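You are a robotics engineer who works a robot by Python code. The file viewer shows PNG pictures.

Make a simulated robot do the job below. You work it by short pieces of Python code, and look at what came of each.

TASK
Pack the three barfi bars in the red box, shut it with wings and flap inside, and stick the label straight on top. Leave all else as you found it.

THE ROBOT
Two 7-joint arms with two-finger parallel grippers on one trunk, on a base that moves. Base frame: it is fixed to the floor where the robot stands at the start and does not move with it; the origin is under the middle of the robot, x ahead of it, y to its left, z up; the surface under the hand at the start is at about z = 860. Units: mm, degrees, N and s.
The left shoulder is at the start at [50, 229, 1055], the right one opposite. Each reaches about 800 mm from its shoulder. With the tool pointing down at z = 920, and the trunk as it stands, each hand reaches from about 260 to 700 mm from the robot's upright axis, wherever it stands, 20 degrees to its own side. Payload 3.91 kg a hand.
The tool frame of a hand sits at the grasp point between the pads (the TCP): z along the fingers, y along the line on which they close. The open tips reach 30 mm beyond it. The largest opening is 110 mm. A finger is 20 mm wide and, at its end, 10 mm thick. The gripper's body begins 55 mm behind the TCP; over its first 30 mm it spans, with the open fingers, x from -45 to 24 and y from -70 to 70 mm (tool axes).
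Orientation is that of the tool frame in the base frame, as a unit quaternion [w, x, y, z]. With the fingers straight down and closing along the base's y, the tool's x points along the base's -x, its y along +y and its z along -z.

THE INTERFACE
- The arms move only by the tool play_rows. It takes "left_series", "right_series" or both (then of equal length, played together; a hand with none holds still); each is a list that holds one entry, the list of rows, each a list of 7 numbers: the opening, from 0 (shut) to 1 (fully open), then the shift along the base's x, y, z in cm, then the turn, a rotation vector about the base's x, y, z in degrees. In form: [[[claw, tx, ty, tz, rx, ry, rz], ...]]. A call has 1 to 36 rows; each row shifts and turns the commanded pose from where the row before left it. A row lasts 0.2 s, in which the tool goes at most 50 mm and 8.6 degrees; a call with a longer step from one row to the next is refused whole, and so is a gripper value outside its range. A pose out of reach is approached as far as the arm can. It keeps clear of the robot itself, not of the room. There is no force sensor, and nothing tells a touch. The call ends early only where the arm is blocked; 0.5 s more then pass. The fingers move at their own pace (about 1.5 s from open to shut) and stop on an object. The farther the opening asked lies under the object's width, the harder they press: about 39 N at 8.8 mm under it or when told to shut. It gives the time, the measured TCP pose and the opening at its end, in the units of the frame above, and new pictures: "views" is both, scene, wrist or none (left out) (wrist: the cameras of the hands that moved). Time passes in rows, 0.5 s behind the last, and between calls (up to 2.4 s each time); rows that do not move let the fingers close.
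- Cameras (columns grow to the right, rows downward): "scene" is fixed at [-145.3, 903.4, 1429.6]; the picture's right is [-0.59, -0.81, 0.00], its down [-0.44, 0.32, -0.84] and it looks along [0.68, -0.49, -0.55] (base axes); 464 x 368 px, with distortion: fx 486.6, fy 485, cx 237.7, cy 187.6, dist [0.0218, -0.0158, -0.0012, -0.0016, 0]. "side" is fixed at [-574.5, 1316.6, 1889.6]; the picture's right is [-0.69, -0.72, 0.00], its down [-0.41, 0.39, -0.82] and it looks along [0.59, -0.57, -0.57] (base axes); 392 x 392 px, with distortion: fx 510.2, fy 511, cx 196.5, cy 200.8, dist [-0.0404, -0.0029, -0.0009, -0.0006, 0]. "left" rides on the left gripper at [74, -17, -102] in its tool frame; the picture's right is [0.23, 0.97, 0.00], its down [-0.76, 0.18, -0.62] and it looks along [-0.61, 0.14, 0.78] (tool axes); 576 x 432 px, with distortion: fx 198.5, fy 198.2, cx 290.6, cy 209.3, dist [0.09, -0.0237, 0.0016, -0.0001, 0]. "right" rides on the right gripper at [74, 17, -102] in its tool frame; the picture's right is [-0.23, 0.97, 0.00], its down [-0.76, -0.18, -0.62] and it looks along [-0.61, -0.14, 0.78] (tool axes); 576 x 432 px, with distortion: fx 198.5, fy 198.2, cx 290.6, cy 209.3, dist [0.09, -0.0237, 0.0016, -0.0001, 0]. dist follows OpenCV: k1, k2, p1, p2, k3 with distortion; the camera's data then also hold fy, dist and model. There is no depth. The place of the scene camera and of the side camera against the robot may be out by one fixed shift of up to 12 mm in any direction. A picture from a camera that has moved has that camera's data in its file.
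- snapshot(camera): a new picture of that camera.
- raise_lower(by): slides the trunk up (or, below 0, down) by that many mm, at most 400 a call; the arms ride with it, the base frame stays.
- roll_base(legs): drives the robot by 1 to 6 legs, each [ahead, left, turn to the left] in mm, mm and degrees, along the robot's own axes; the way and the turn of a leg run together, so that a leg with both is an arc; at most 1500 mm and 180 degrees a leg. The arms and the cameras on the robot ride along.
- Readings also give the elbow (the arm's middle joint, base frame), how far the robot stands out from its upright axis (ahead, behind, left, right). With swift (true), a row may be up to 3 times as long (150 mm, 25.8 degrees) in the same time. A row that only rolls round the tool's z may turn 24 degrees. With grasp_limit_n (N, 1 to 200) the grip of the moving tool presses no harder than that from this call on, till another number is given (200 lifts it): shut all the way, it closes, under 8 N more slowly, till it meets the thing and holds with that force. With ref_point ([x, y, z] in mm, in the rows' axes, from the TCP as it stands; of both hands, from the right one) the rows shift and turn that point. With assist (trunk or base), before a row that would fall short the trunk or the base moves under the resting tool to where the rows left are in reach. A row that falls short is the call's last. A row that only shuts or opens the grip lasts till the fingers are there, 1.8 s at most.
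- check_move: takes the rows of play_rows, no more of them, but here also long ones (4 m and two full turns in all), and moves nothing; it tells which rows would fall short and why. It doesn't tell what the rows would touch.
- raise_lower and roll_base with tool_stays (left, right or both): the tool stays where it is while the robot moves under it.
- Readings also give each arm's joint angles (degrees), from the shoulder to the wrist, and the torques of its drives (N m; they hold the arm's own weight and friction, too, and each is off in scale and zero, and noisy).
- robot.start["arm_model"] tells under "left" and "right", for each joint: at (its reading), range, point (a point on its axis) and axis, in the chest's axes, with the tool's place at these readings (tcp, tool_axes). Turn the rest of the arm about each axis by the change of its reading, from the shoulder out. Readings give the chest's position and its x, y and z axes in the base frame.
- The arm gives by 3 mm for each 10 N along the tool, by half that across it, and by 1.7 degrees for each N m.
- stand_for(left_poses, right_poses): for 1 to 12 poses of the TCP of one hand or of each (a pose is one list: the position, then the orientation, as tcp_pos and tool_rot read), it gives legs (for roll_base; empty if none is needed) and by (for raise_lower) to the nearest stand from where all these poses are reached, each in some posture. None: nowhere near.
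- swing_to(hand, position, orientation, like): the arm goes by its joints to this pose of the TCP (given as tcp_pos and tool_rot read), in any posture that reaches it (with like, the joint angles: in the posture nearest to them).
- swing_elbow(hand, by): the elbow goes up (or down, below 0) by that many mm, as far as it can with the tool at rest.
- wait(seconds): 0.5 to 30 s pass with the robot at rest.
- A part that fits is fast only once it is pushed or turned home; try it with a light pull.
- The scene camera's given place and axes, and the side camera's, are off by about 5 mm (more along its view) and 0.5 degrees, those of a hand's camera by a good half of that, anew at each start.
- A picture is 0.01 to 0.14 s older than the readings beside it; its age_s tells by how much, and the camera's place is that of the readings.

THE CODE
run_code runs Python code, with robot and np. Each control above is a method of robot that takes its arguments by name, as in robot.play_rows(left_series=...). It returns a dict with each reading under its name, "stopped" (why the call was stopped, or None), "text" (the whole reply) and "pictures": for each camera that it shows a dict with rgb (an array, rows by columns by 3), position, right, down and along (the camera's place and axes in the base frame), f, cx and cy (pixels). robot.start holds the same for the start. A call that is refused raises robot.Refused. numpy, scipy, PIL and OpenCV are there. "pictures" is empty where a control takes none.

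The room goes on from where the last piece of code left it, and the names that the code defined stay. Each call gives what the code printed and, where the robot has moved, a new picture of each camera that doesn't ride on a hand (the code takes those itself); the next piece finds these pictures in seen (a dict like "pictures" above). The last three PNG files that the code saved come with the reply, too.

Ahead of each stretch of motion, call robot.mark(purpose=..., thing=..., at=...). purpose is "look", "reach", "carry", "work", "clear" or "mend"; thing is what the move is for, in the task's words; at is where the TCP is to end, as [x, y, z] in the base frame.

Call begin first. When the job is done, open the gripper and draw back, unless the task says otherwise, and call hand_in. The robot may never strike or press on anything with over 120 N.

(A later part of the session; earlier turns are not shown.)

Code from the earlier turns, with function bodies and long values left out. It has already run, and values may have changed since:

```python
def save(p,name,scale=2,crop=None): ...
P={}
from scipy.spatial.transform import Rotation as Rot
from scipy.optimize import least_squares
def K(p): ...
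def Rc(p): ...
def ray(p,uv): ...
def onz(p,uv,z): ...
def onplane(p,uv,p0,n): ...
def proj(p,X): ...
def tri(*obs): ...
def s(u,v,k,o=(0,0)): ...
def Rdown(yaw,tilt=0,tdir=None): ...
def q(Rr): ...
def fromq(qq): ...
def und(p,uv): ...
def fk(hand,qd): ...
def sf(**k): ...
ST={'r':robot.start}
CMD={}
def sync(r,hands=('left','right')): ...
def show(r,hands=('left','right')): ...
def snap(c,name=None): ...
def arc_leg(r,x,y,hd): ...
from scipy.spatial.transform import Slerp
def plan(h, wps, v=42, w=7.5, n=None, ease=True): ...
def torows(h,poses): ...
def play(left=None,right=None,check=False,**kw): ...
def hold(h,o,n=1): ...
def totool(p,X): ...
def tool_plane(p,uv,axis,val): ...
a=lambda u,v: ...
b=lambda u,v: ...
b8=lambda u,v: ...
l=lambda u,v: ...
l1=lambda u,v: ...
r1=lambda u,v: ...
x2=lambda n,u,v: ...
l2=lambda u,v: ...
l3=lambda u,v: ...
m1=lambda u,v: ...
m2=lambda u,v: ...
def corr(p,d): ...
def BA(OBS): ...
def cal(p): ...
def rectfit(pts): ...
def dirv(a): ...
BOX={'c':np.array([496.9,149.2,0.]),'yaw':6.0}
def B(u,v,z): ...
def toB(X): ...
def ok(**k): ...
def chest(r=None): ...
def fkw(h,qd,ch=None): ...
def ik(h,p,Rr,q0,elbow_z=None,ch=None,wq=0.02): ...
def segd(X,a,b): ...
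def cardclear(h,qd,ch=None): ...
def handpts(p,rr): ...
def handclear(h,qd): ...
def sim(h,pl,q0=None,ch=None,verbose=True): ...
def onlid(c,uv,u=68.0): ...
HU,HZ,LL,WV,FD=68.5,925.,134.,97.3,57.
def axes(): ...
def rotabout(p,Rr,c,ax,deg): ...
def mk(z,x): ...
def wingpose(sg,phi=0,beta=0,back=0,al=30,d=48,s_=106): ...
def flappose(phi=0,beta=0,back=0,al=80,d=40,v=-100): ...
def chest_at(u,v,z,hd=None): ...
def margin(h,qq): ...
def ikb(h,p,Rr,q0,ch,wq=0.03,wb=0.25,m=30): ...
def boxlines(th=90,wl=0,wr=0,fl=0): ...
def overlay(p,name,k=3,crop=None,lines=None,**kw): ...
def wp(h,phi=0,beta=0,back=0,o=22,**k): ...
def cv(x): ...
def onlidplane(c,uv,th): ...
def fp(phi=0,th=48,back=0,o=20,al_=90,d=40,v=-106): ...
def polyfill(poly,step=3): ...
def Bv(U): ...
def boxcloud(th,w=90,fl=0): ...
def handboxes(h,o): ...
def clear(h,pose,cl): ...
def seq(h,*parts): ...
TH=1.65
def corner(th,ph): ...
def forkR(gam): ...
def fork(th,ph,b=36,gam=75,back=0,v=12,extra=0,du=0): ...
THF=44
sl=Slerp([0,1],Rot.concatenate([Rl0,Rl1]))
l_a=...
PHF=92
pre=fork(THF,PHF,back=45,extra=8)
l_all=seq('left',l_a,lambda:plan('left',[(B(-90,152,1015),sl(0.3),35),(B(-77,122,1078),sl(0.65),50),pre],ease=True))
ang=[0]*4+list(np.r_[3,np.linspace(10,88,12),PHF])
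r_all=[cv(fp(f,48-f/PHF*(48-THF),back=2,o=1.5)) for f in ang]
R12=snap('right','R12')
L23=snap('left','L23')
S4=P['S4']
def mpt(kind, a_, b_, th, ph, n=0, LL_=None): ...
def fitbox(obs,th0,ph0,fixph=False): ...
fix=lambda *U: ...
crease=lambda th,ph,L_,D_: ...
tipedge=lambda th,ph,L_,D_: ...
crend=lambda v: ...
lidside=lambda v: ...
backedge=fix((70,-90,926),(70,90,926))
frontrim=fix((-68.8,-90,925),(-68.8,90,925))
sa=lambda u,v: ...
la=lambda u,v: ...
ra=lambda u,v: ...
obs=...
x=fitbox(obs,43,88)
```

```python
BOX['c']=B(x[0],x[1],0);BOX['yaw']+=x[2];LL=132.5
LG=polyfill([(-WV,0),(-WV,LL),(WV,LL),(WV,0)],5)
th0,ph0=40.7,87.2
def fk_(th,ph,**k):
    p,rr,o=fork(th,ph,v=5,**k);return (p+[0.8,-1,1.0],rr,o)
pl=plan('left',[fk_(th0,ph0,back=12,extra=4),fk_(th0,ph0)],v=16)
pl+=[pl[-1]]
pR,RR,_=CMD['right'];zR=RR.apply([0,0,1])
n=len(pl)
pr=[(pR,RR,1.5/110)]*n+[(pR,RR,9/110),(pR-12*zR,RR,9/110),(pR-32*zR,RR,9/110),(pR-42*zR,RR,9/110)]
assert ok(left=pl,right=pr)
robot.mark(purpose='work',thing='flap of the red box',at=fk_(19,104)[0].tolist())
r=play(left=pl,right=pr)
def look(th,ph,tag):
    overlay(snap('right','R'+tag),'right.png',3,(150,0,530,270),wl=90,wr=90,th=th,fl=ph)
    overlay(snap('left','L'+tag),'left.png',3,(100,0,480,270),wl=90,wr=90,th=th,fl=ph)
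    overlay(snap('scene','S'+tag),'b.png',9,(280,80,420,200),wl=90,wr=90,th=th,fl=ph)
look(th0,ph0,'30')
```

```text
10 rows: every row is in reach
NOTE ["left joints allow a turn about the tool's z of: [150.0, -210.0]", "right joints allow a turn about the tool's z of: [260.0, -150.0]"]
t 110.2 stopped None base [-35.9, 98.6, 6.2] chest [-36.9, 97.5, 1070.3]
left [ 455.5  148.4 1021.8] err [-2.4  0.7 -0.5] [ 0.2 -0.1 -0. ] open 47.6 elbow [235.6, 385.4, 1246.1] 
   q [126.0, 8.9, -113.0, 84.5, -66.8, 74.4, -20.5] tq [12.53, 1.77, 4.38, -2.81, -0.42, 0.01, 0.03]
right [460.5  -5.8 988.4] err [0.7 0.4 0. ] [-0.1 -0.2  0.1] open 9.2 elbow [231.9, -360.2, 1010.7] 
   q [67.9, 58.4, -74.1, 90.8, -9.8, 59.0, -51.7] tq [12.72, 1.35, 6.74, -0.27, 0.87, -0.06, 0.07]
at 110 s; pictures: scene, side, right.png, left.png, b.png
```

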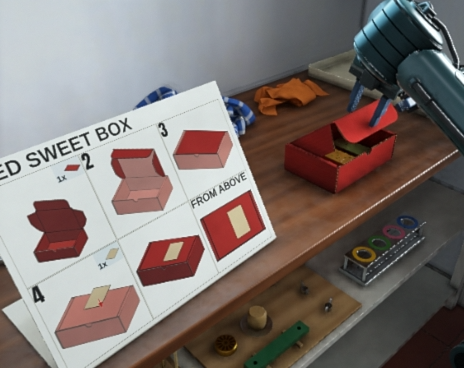

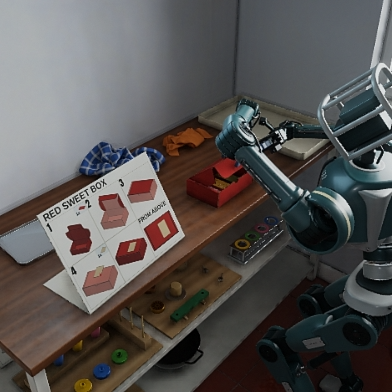

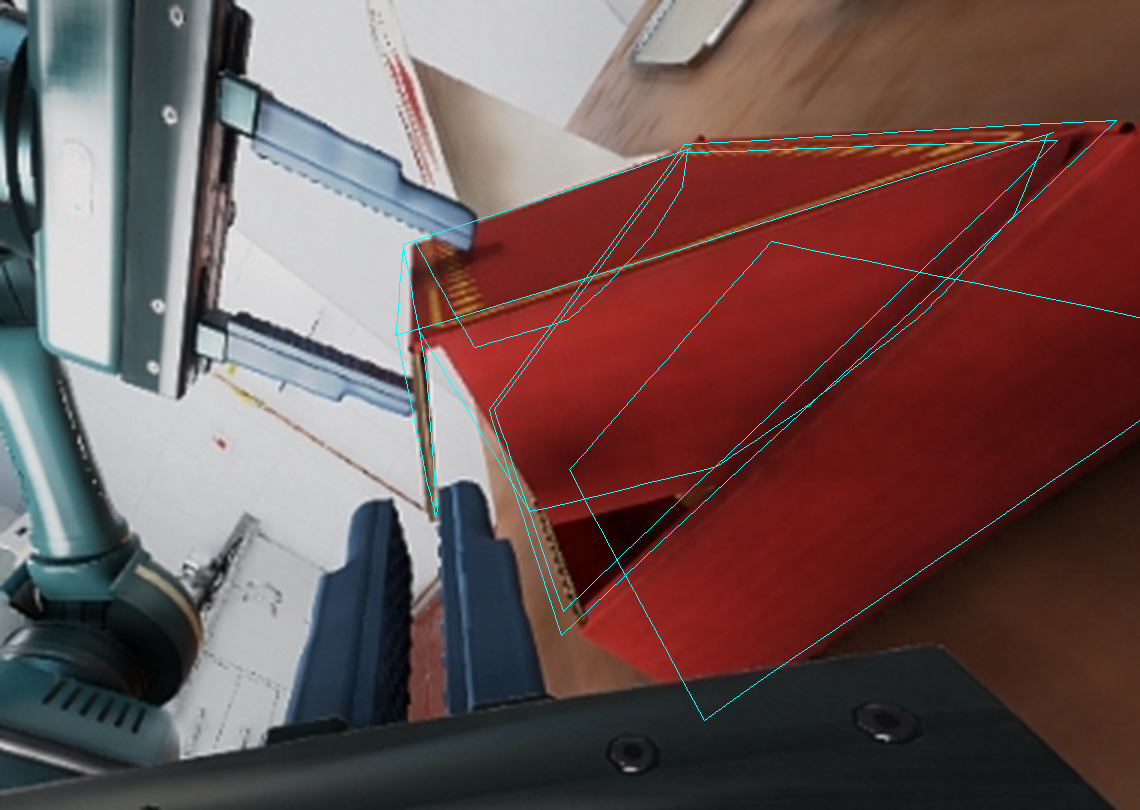

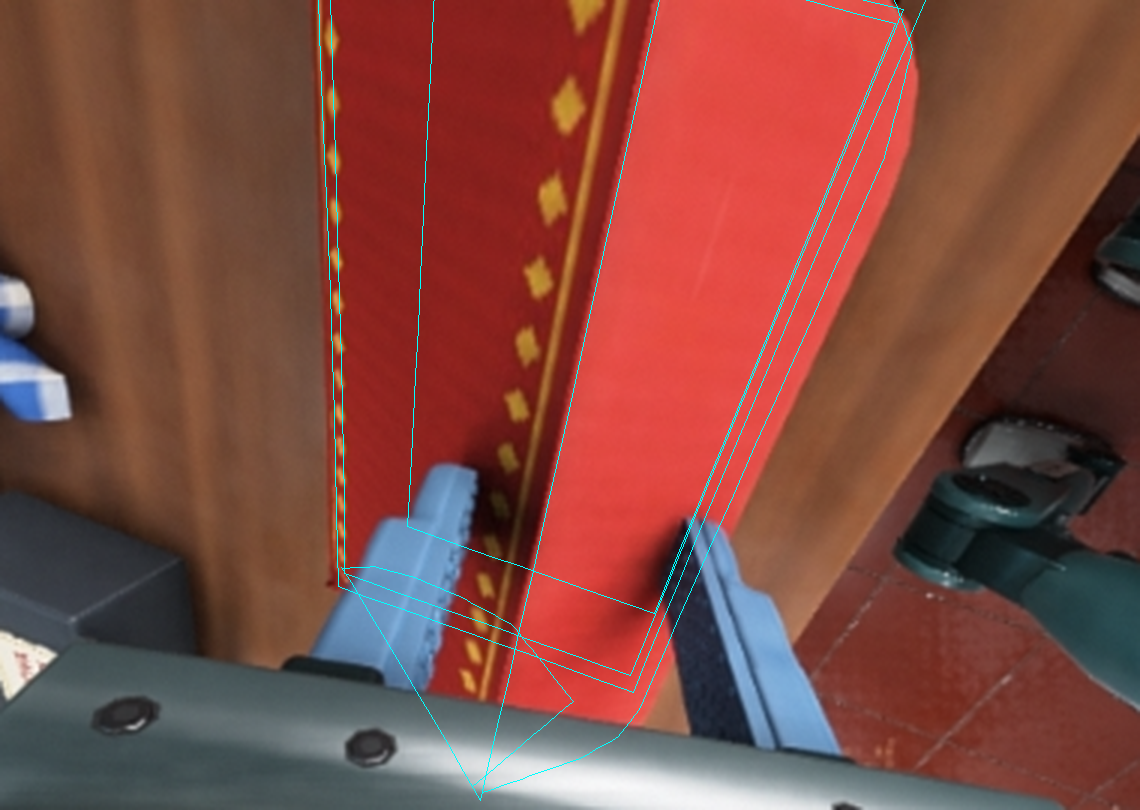

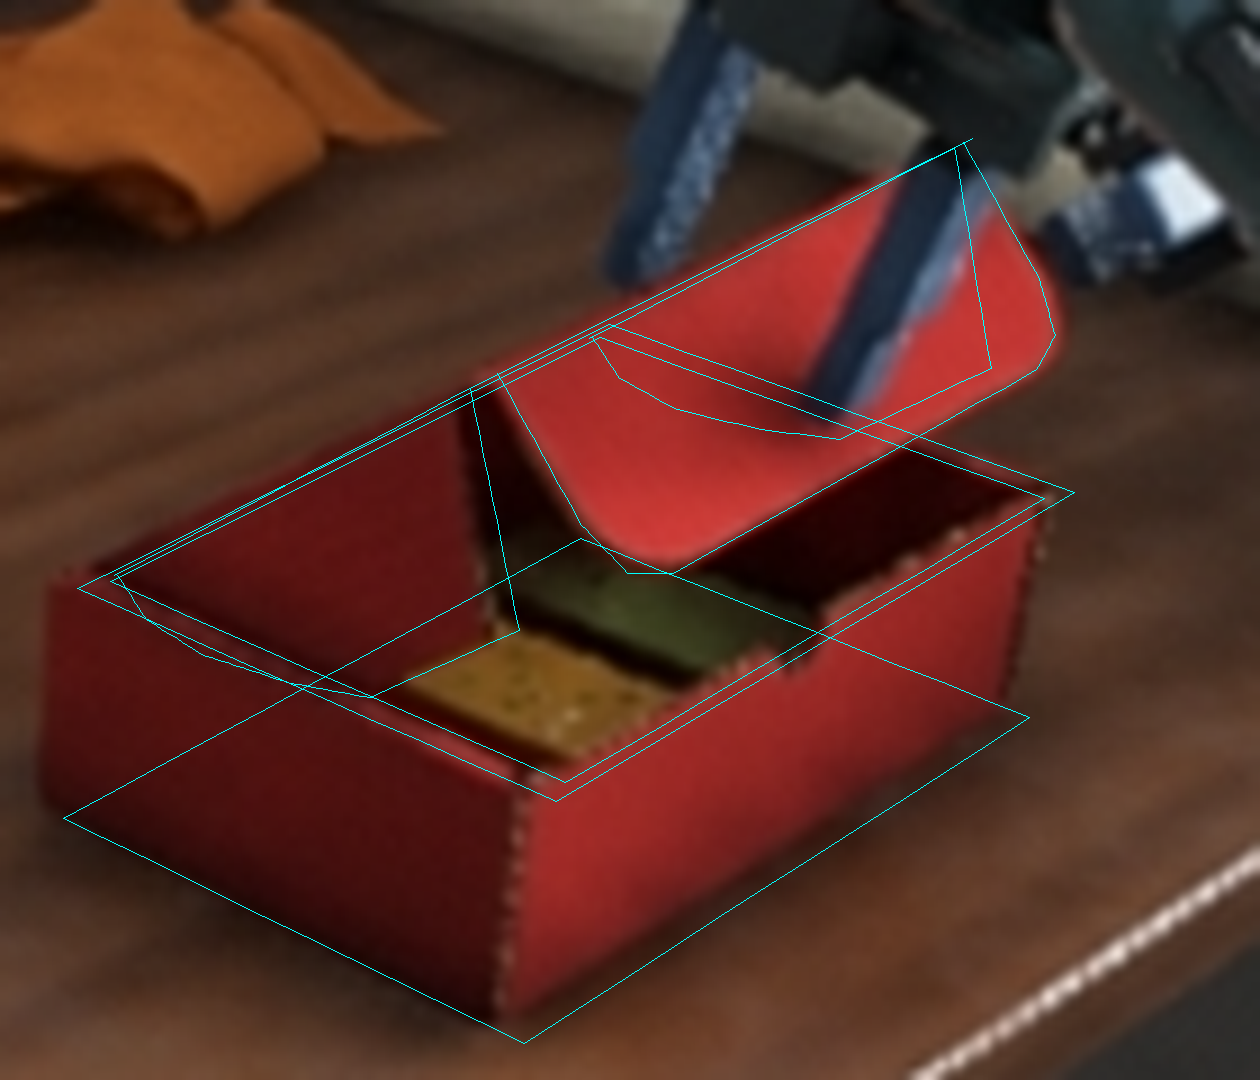

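```python
save(P['S30'],'a.png',10,(280,90,410,200))
save(P['L30'],'b.png',6,(190,0,420,240))
save(P['R30'],'c.png',5,(260,30,540,250))
```

```text
at 110 s; pictures: a.png, b.png, c.png
```

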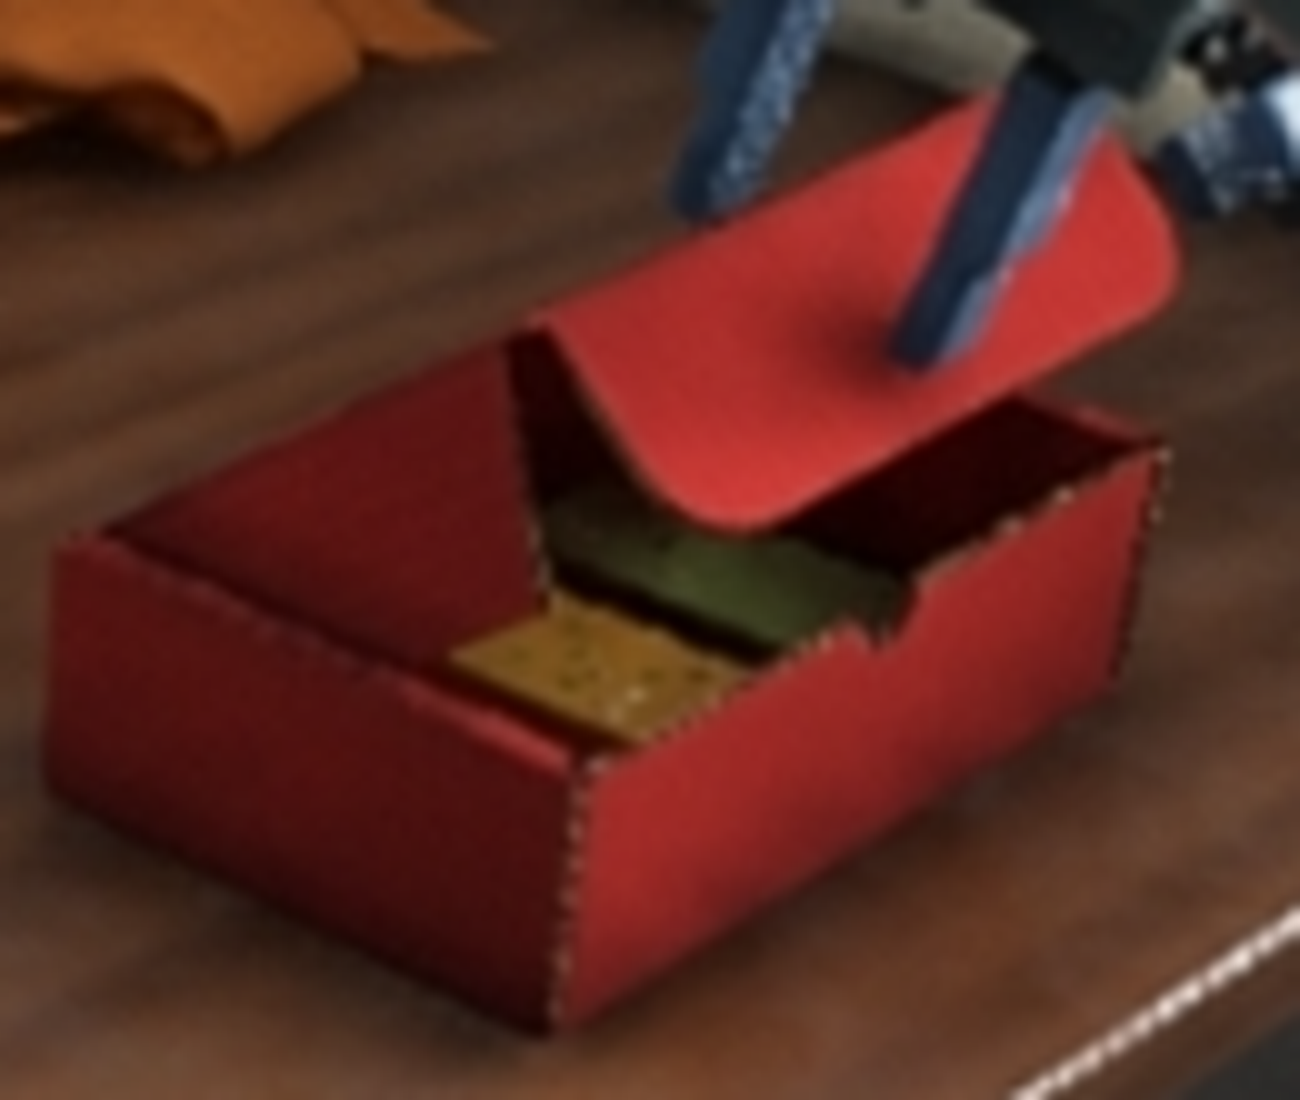

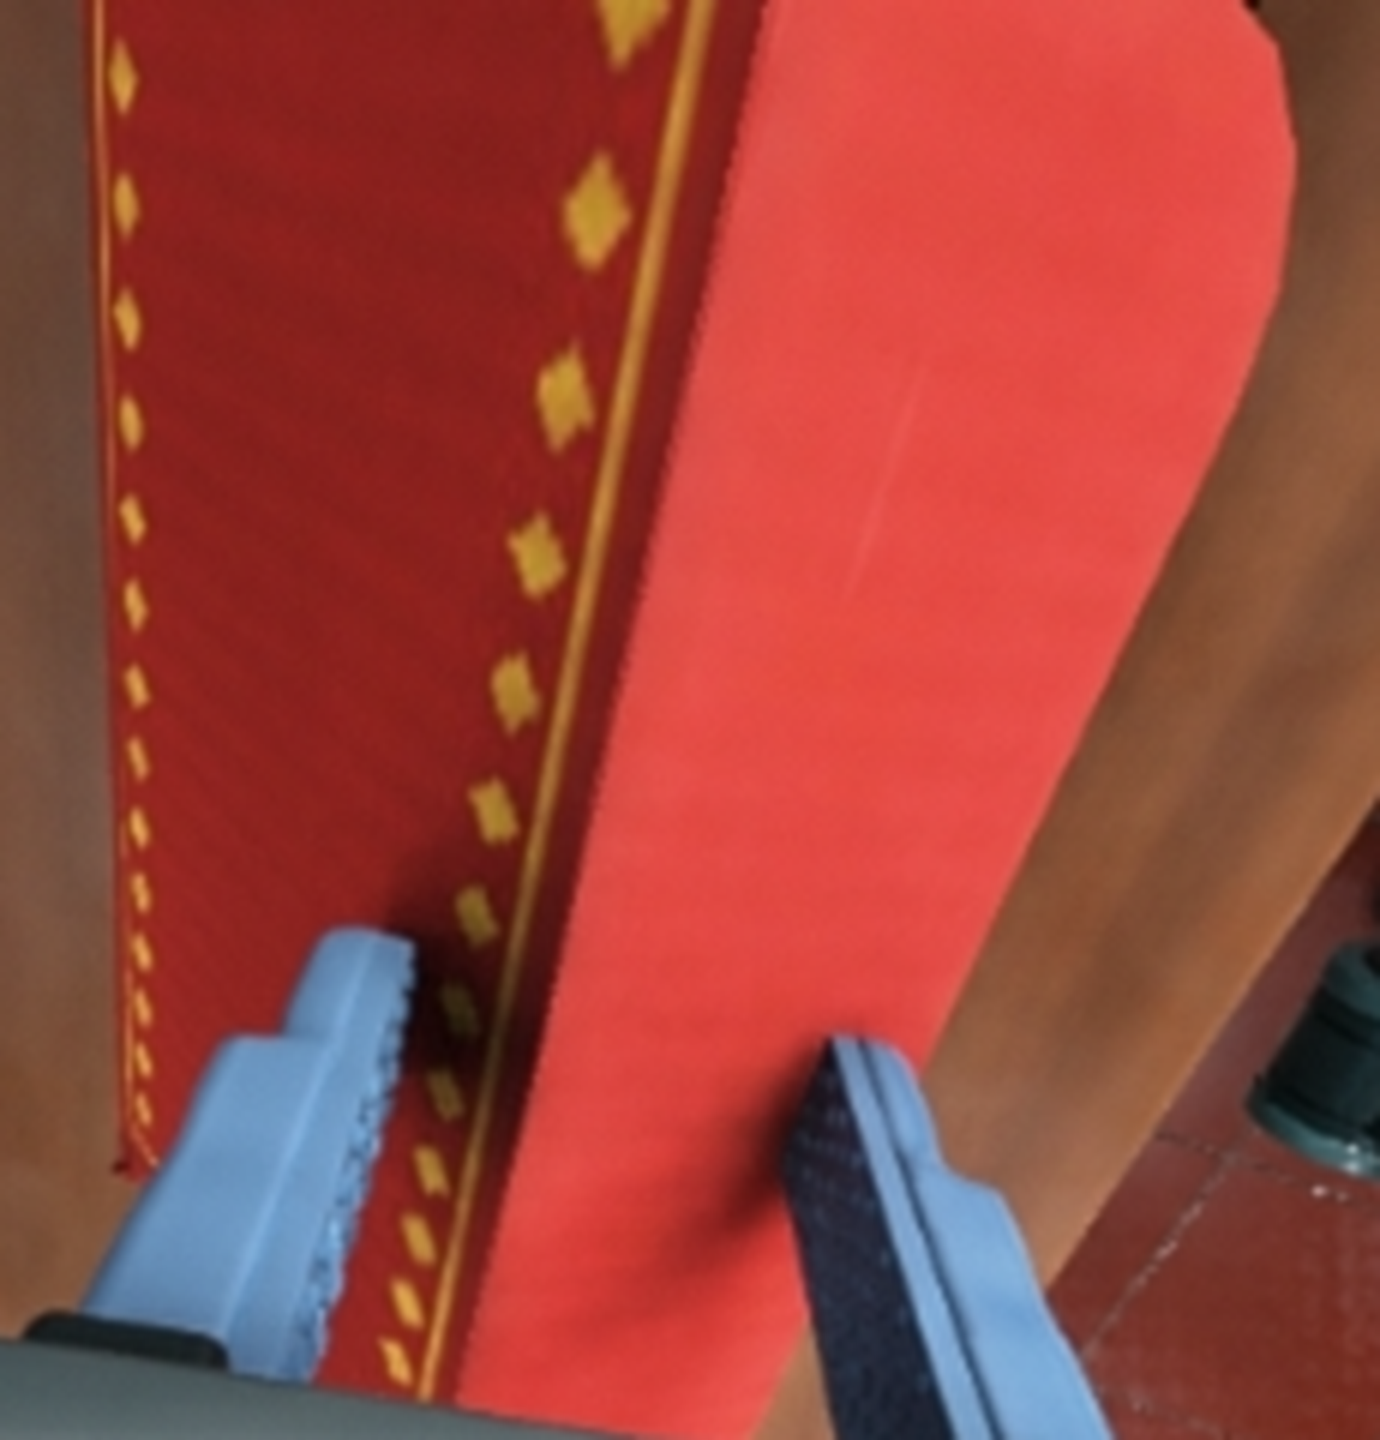

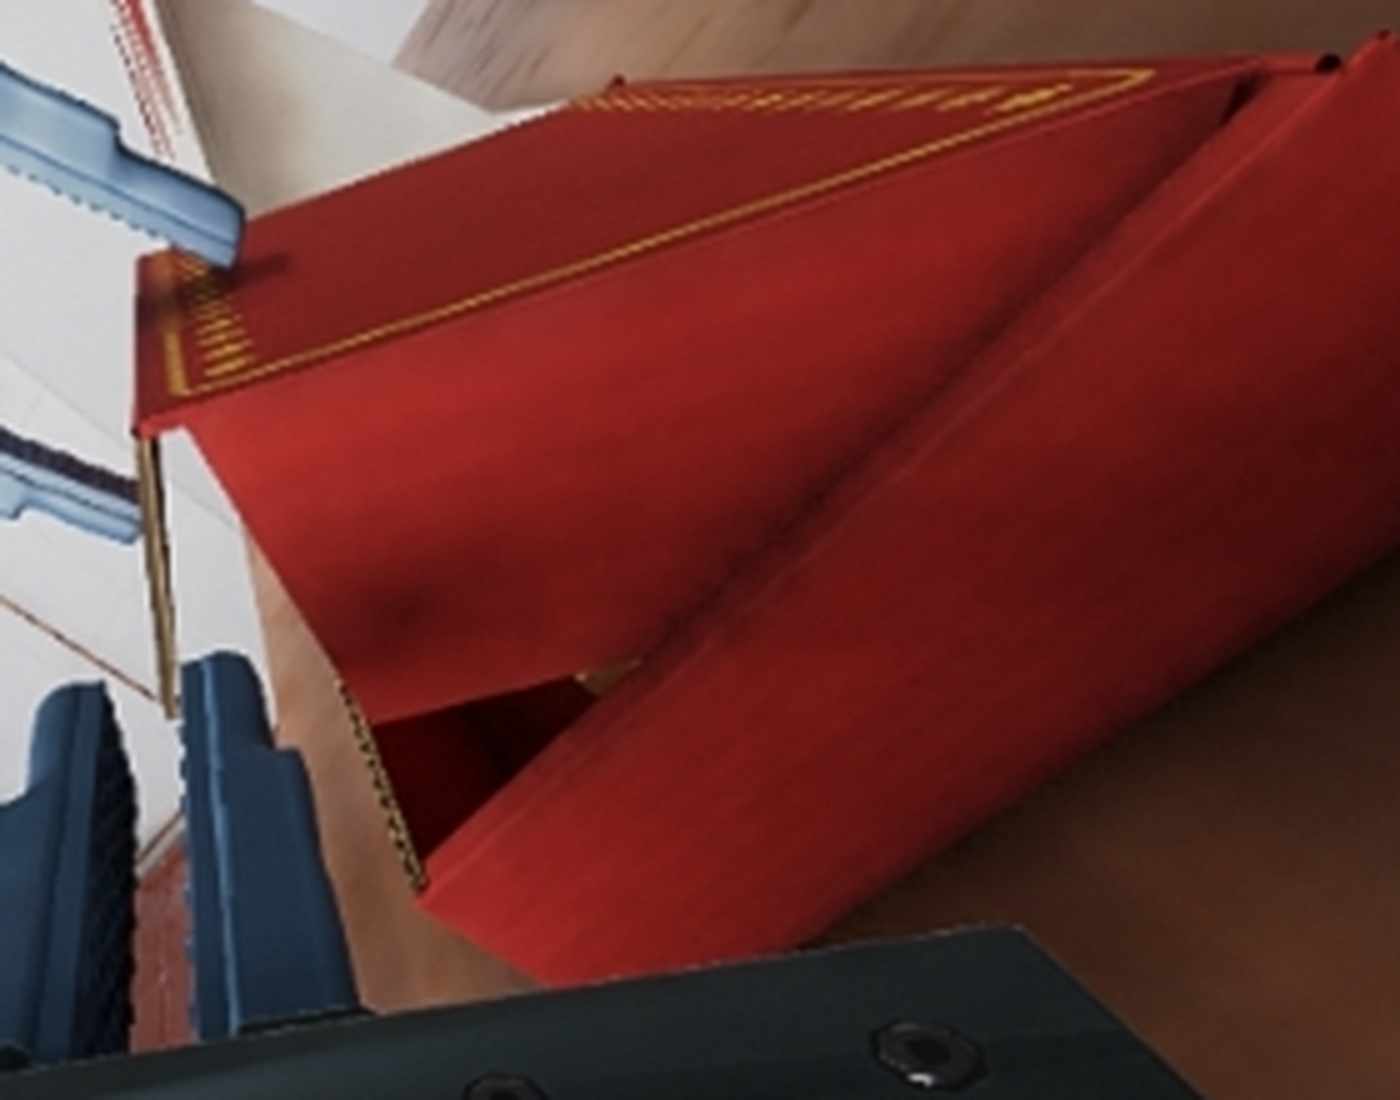

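```python
S_,L_p,R_p=P['S30'],P['L30'],P['R30']
la=lambda u,v:s(u,v,6,(190,0));ra=lambda u,v:s(u,v,5,(260,30))
obs=[(S_,sa(590,768),fix((-69.5,108,925)),.5),(S_,sa(548,1038),fix((-70.5,108.7,862)),.7),(S_,sa(1167,445),fix((-69.5,-108,925)),.5),(S_,sa(45,790),fix((70.3,108.7,862)),.7),(S_,sa(56,540),fix((70.3,108.7,925)),.6),
(S_,sa(545,320),crend(94),.7),(S_,sa(800,192),crease,.6),(S_,sa(900,460),tipedge,.6),(S_,sa(1100,342),tipedge,.6),
(L_p,la(770,20),crease,1),(L_p,la(615,720),crease,1),(L_p,la(460,1390),crease,1),(L_p,la(1260,330),tipedge,1),(L_p,la(945,1030),tipedge,1),(L_p,la(83,50),backedge,.7),(L_p,la(115,1000),backedge,.7),
(R_p,ra(137,257),crend(98.5),1.5),(R_p,ra(136,430),crend(-98.5),2),(R_p,ra(400,165),lidside(98.5),1.5),(R_p,ra(700,241),lidside(-98.5),2),(R_p,ra(620,77),fix((70.3,108.7,925)),1),(R_p,ra(345,690),frontrim,1.5),(R_p,ra(418,897),fix((-70,-108.7,925)),1.5),(R_p,ra(1386,32),fix((70.3,-108.7,925)),1.5)]
x=fitbox(obs,40,82)
BOX['c']=B(x[0],x[1],0);BOX['yaw']+=x[2];th0,ph0=x[3],x[4]
def tips(th,ph):
    r=ST['r'];p=np.array(r['left_tcp_pos']);rr=fromq(r['left_tool_rot']);o=r['left_opening']
    C,ld,ln,fd,fn=corner(th,ph)
    T=sorted([toB(p+rr.apply([0,sg*o/2,30])) for sg in(1,-1)],key=lambda t:t[0])
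    F,Rr=T[0][[0,2]],T[1][[0,2]]
    print('F',T[0],'along',round((F-C)@fd,1),'gap',round((F-C)@fn-TH,1),'| R',T[1],'along',round((Rr-C)@ld,1),'gap',round((Rr-C)@ln-TH,1))
tips(th0,ph0);print(BOX)
```

```text
fit [  5.6  -1.6  -0.6  38.   78.5 132.5  56.4] res [ 0.2  1.2  1.6 -0.2  1.3 -1.1  1.5 -0.4  2.4 -0.  -0.3  0.5  1.1 -0.1  1.1  0.3 -0.2 -0.4  1.2 -1.2 -2.9 -2.4 -0.2 -0.4 -0.8 -0.6 -1.1 -1.4 -1.1
 -2.8  0.5 -1.7 -0.4 -1.1 -3.3]
F [-66.2   5.9 986.6] along 35.9 gap 2.8 | R [-20.2   6.4 999. ] along 17.0 gap 2.1
{'c': array([506.8, 148.8,   0. ]), 'yaw': np.float64(7.125364001412176)}
at 110 s; pictures: none, as the robot has not moved
```

```python
def handcloud(h,p,rr,o,step=12):
    G=[]
    for lo,hi in handboxes(h,o).values():
        G+=[(a_,b_,c_) for a_ in np.linspace(lo[0],hi[0],int((hi[0]-lo[0])/step)+2) for b_ in np.linspace(lo[1],hi[1],int((hi[1]-lo[1])/step)+2) for c_ in np.linspace(lo[2],hi[2],int((hi[2]-lo[2])/step)+2)]
    return p+rr.apply(G)
def bs(u=80,v=-18,z=908,psi=57,o=0):
    eu,ev,ez=axes();a=np.radians(psi);zt=np.cos(a)*ev-np.sin(a)*ez
    return (B(u,v,z)-30*zt,mk(zt,eu),o)
sl=Slerp([0,1],Rot.concatenate([CMD['right'][1],bs()[1]]))
pr=plan('right',[(B(10,-165,1000),sl(0.35),4),(B(85,-125,990),sl(0.8),0),bs(97,-30,935),bs(88,-18,910)],v=36)
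pr+=[cv(bs(83)),cv(bs(80))]
cl=boxcloud(th0,90,ph0);cl['lefthand']=handcloud('left',CMD['left'][0],CMD['left'][1],48)
for x_ in pr: print(toB(x_[0]),*clear('right',x_,cl))
ok(right=pr);qs=sim('right',pr,verbose=False);pts=fkw('right',qs[-1])[2];print(qs[-1],segd(cl['lefthand'],pts[3],pts[5]))
```

```text
[ -53.7 -152.4  991.2] [(np.float64(24.2), 'wings', 'f+tip'), (np.float64(27.0), 'lid', 'f-tip'), (np.float64(27.1), 'flap', 'f-tip')] 913
[ -30.1 -158.7  995.9] [(np.float64(27.8), 'lid', 'f-tip'), (np.float64(27.9), 'wings', 'f-tip'), (np.float64(30.3), 'wings', 'f+tip')] 923
[  -8.2 -162.6  999. ] [(np.float64(32.2), 'wings', 'f-tip'), (np.float64(32.2), 'lid', 'f-tip'), (np.float64(35.8), 'wings', 'f+tip')] 932
[  11.5 -165.2 1000. ] [(np.float64(37.0), 'wings', 'f-tip'), (np.float64(37.0), 'lid', 'f-tip'), (np.float64(40.7), 'wings', 'f+tip')] 941
[  32.1 -163.8  999.3] [(np.float64(40.9), 'lid', 'f-tip'), (np.float64(40.9), 'wings', 'f-tip'), (np.float64(43.8), 'wings', 'f+tip')] 949
[  53.3 -156.9  997.5] [(np.float64(42.8), 'lid', 'f-tip'), (np.float64(42.8), 'wings', 'f-tip'), (np.float64(44.2), 'wings', 'f+tip')] 957
[  71.6 -145.4  994.8] [(np.float64(42.7), 'lid', 'f-tip'), (np.float64(42.7), 'wings', 'f-tip'), (np.float64(42.7), 'wings', 'f+tip')] 965
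[  83.3 -130.3  991.3] [(np.float64(37.9), 'lid', 'f+tip'), (np.float64(37.9), 'wings', 'f+tip'), (np.float64(38.6), 'walls', 'f+tip')] 961
[  88.4 -105.5  985.2] [(np.float64(29.9), 'lid', 'f+tip'), (np.float64(30.0), 'wings', 'f+tip'), (np.float64(32.1), 'walls', 'f+tip')] 955
[ 94.3 -65.9 972.2] [(np.float64(22.2), 'lid', 'f+tip'), (np.float64(23.0), 'walls', 'f+tip'), (np.float64(26.4), 'lid', 'f-tip')] 942
[ 95.4 -41.  952.2] [(np.float64(14.8), 'walls', 'f+tip'), (np.float64(15.2), 'walls', 'f-tip'), (np.float64(15.3), 'lid', 'f+tip')] 922
[ 88.  -34.3 935.2] [(np.float64(7.4), 'walls', 'f+'), (np.float64(7.4), 'walls', 'f+tip'), (np.float64(7.4), 'walls', 'f-tip')] 905
[ 83.  -34.3 933.2] [(np.float64(2.4), 'walls', 'f+'), (np.float64(2.4), 'walls', 'f+tip'), (np.float64(2.4), 'walls', 'f-tip')] 903
[ 80.  -34.3 933.2] [(np.float64(-0.6), 'walls', 'f+tip'), (np.float64(-0.6), 'walls', 'f-tip'), (np.float64(-0.6), 'walls', 'f+')] 903
14 rows: every row is in reach
[  98.2   10.9 -107.6   41.1  -42.    71.9   21.2] 85.48532771125308
at 110 s; pictures: scene, side
```

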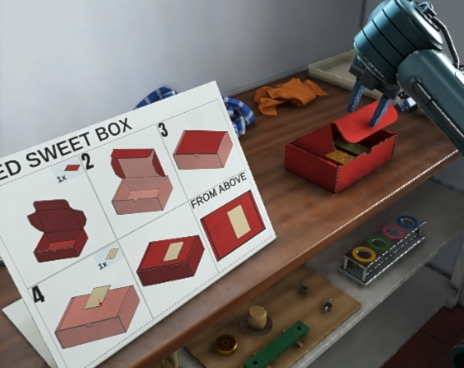

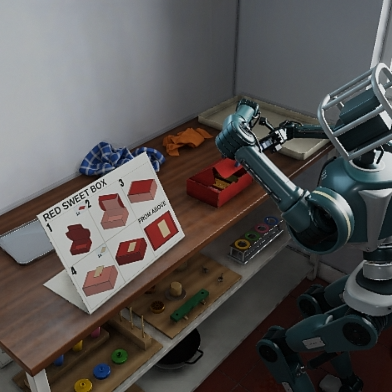

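```python
def clear2(h,pose,cl,parts):
    p,rr,o=pose;out={}
    for k,X in cl.items():
        T=rr.inv().apply(X-p)
        out[k]=round(min(np.linalg.norm(np.maximum(0,np.maximum(np.array(lo)-T,T-np.array(hi))),axis=1).min()-1.6 for n,(lo,hi) in handboxes(h,o*110).items() if n in parts),1)
    return out
cc=[clear2('right',x_,cl,('body','cam','brk','wrist')) for x_ in pr];print(cc[-1],min(min(c_.values()) for c_ in cc))
assert min(min(c_.values()) for c_ in cc)>3
robot.mark(purpose='work',thing='red box (steady it from behind)',at=bs()[0].tolist())
r=play(right=pr)
print(toB(r['right_tcp_pos']))
look(th0,ph0,'31')
```

```text
{'lid': np.float64(3.1), 'flap': np.float64(69.3), 'wings': np.float64(3.1), 'walls': np.float64(21.9), 'lefthand': np.float64(41.4)} 3.1
NOTE ["right joints allow a turn about the tool's z of: [160.0, -200.0]"]
t 113.2 stopped None base [-35.8, 98.6, 6.2] chest [-35.1, 97.4, 1070.8]
right [592.  124.6 933.4] err [ 1.5 -0.1  0.2] [ 0.3 -0.5 -0.2] open 0.0 elbow [343.2, -134.3, 1105.9] 
   q [97.6, 11.0, -106.2, 41.0, -43.4, 71.6, 21.3] tq [16.69, -1.17, 3.64, -1.5, 0.63, 0.74, 0.11]
[ 81.5 -34.6 933.4]
at 113 s; pictures: scene, side, right.png, left.png, b.png
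```

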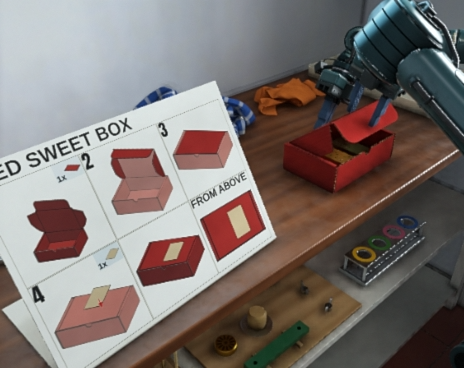

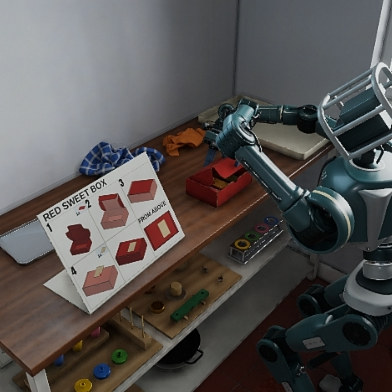

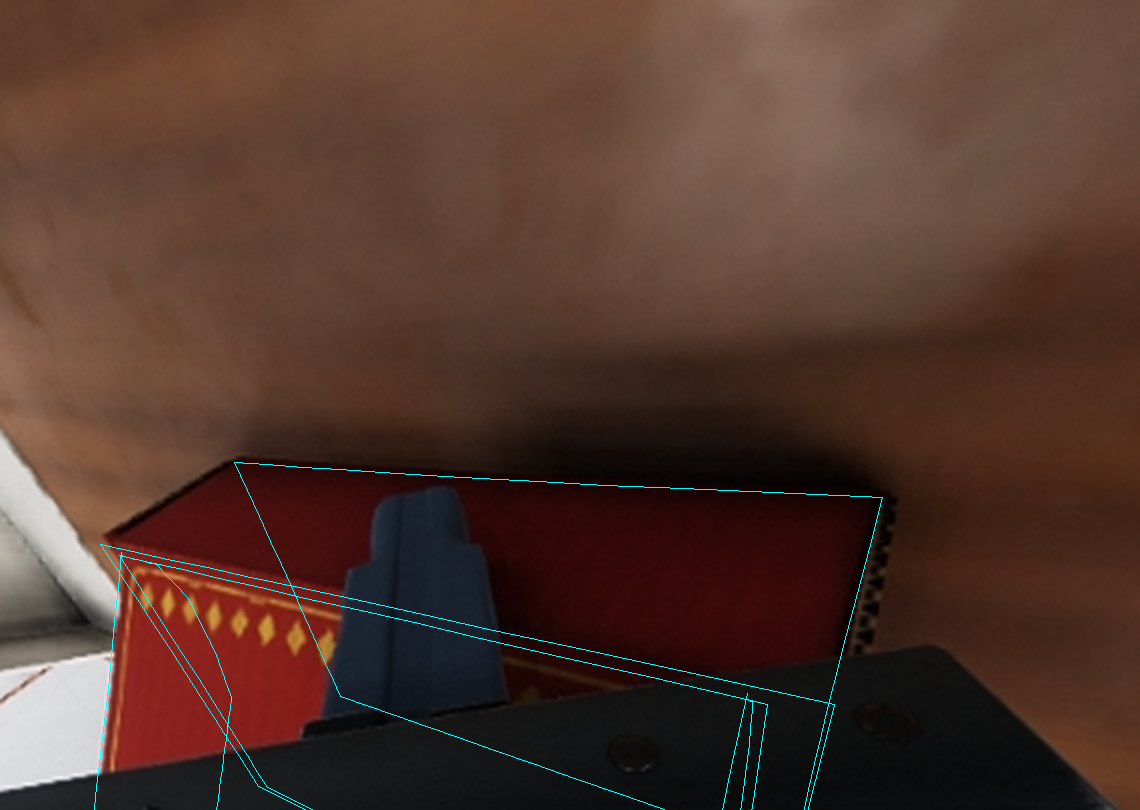

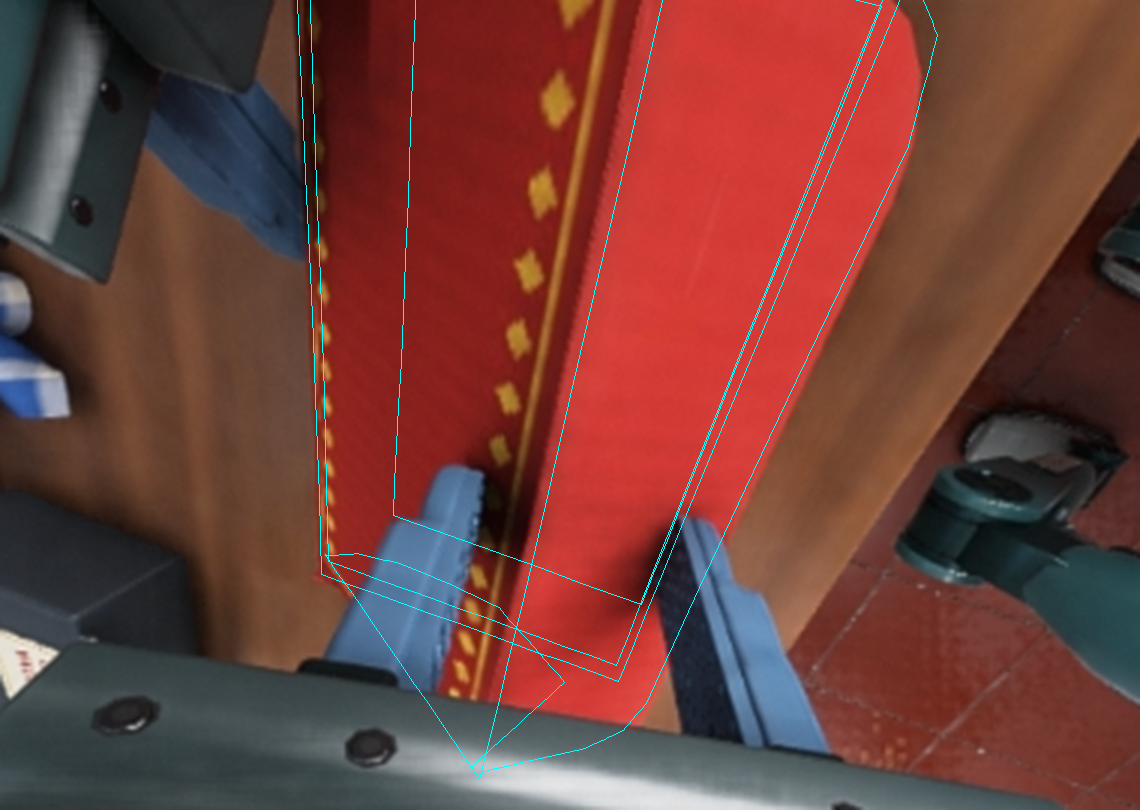

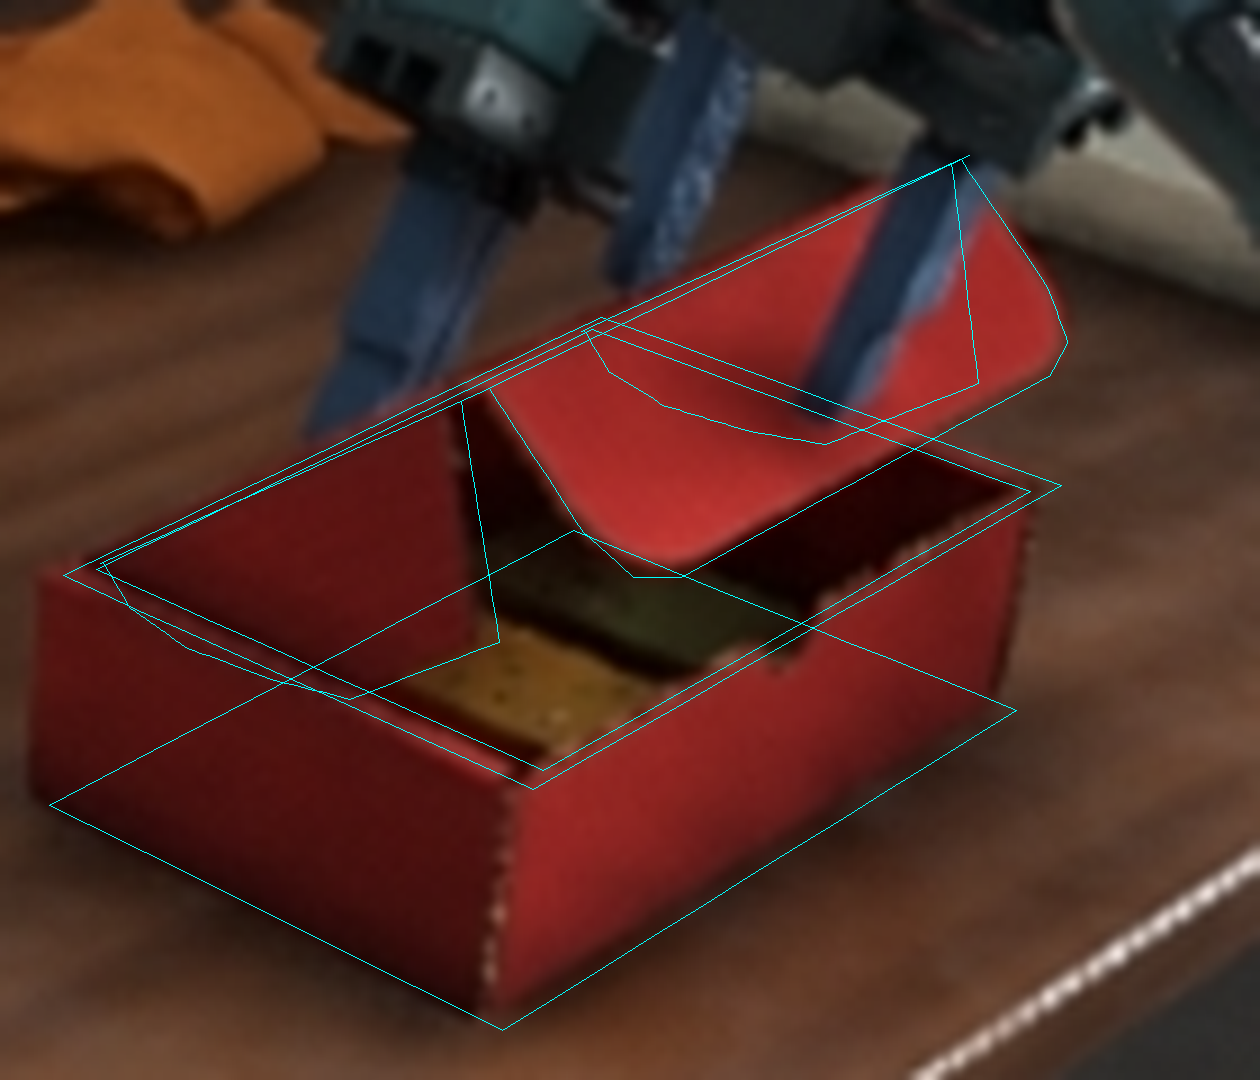

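```python
show(ST['r']);print(CMD['left'][2]*110)
save(P['S31'],'a.png',10,(280,90,410,200))
save(P['L31'],'b.png',6,(190,0,420,240))
```

```text
t 113.2 stopped None base [-35.8, 98.6, 6.2] chest [-35.1, 97.4, 1070.8]
left [ 455.9  148.5 1021.6] err [-2.   0.8 -0.7] [0.2 0.1 0. ] open 46.4 elbow [240.5, 387.4, 1244.8] 
   q [125.8, 8.8, -113.0, 84.2, -66.7, 74.5, -20.7] tq [12.39, 1.64, 4.61, -2.95, -0.52, -0.23, 0.04]
right [592.  124.6 933.4] err [ 1.5 -0.1  0.2] [ 0.3 -0.5 -0.2] open 0.0 elbow [343.2, -134.3, 1105.9] 
   q [97.6, 11.0, -106.2, 41.0, -43.4, 71.6, 21.3] tq [16.69, -1.17, 3.64, -1.5, 0.63, 0.74, 0.11]
45.426094054623704
at 113 s; pictures: a.png, b.png
```

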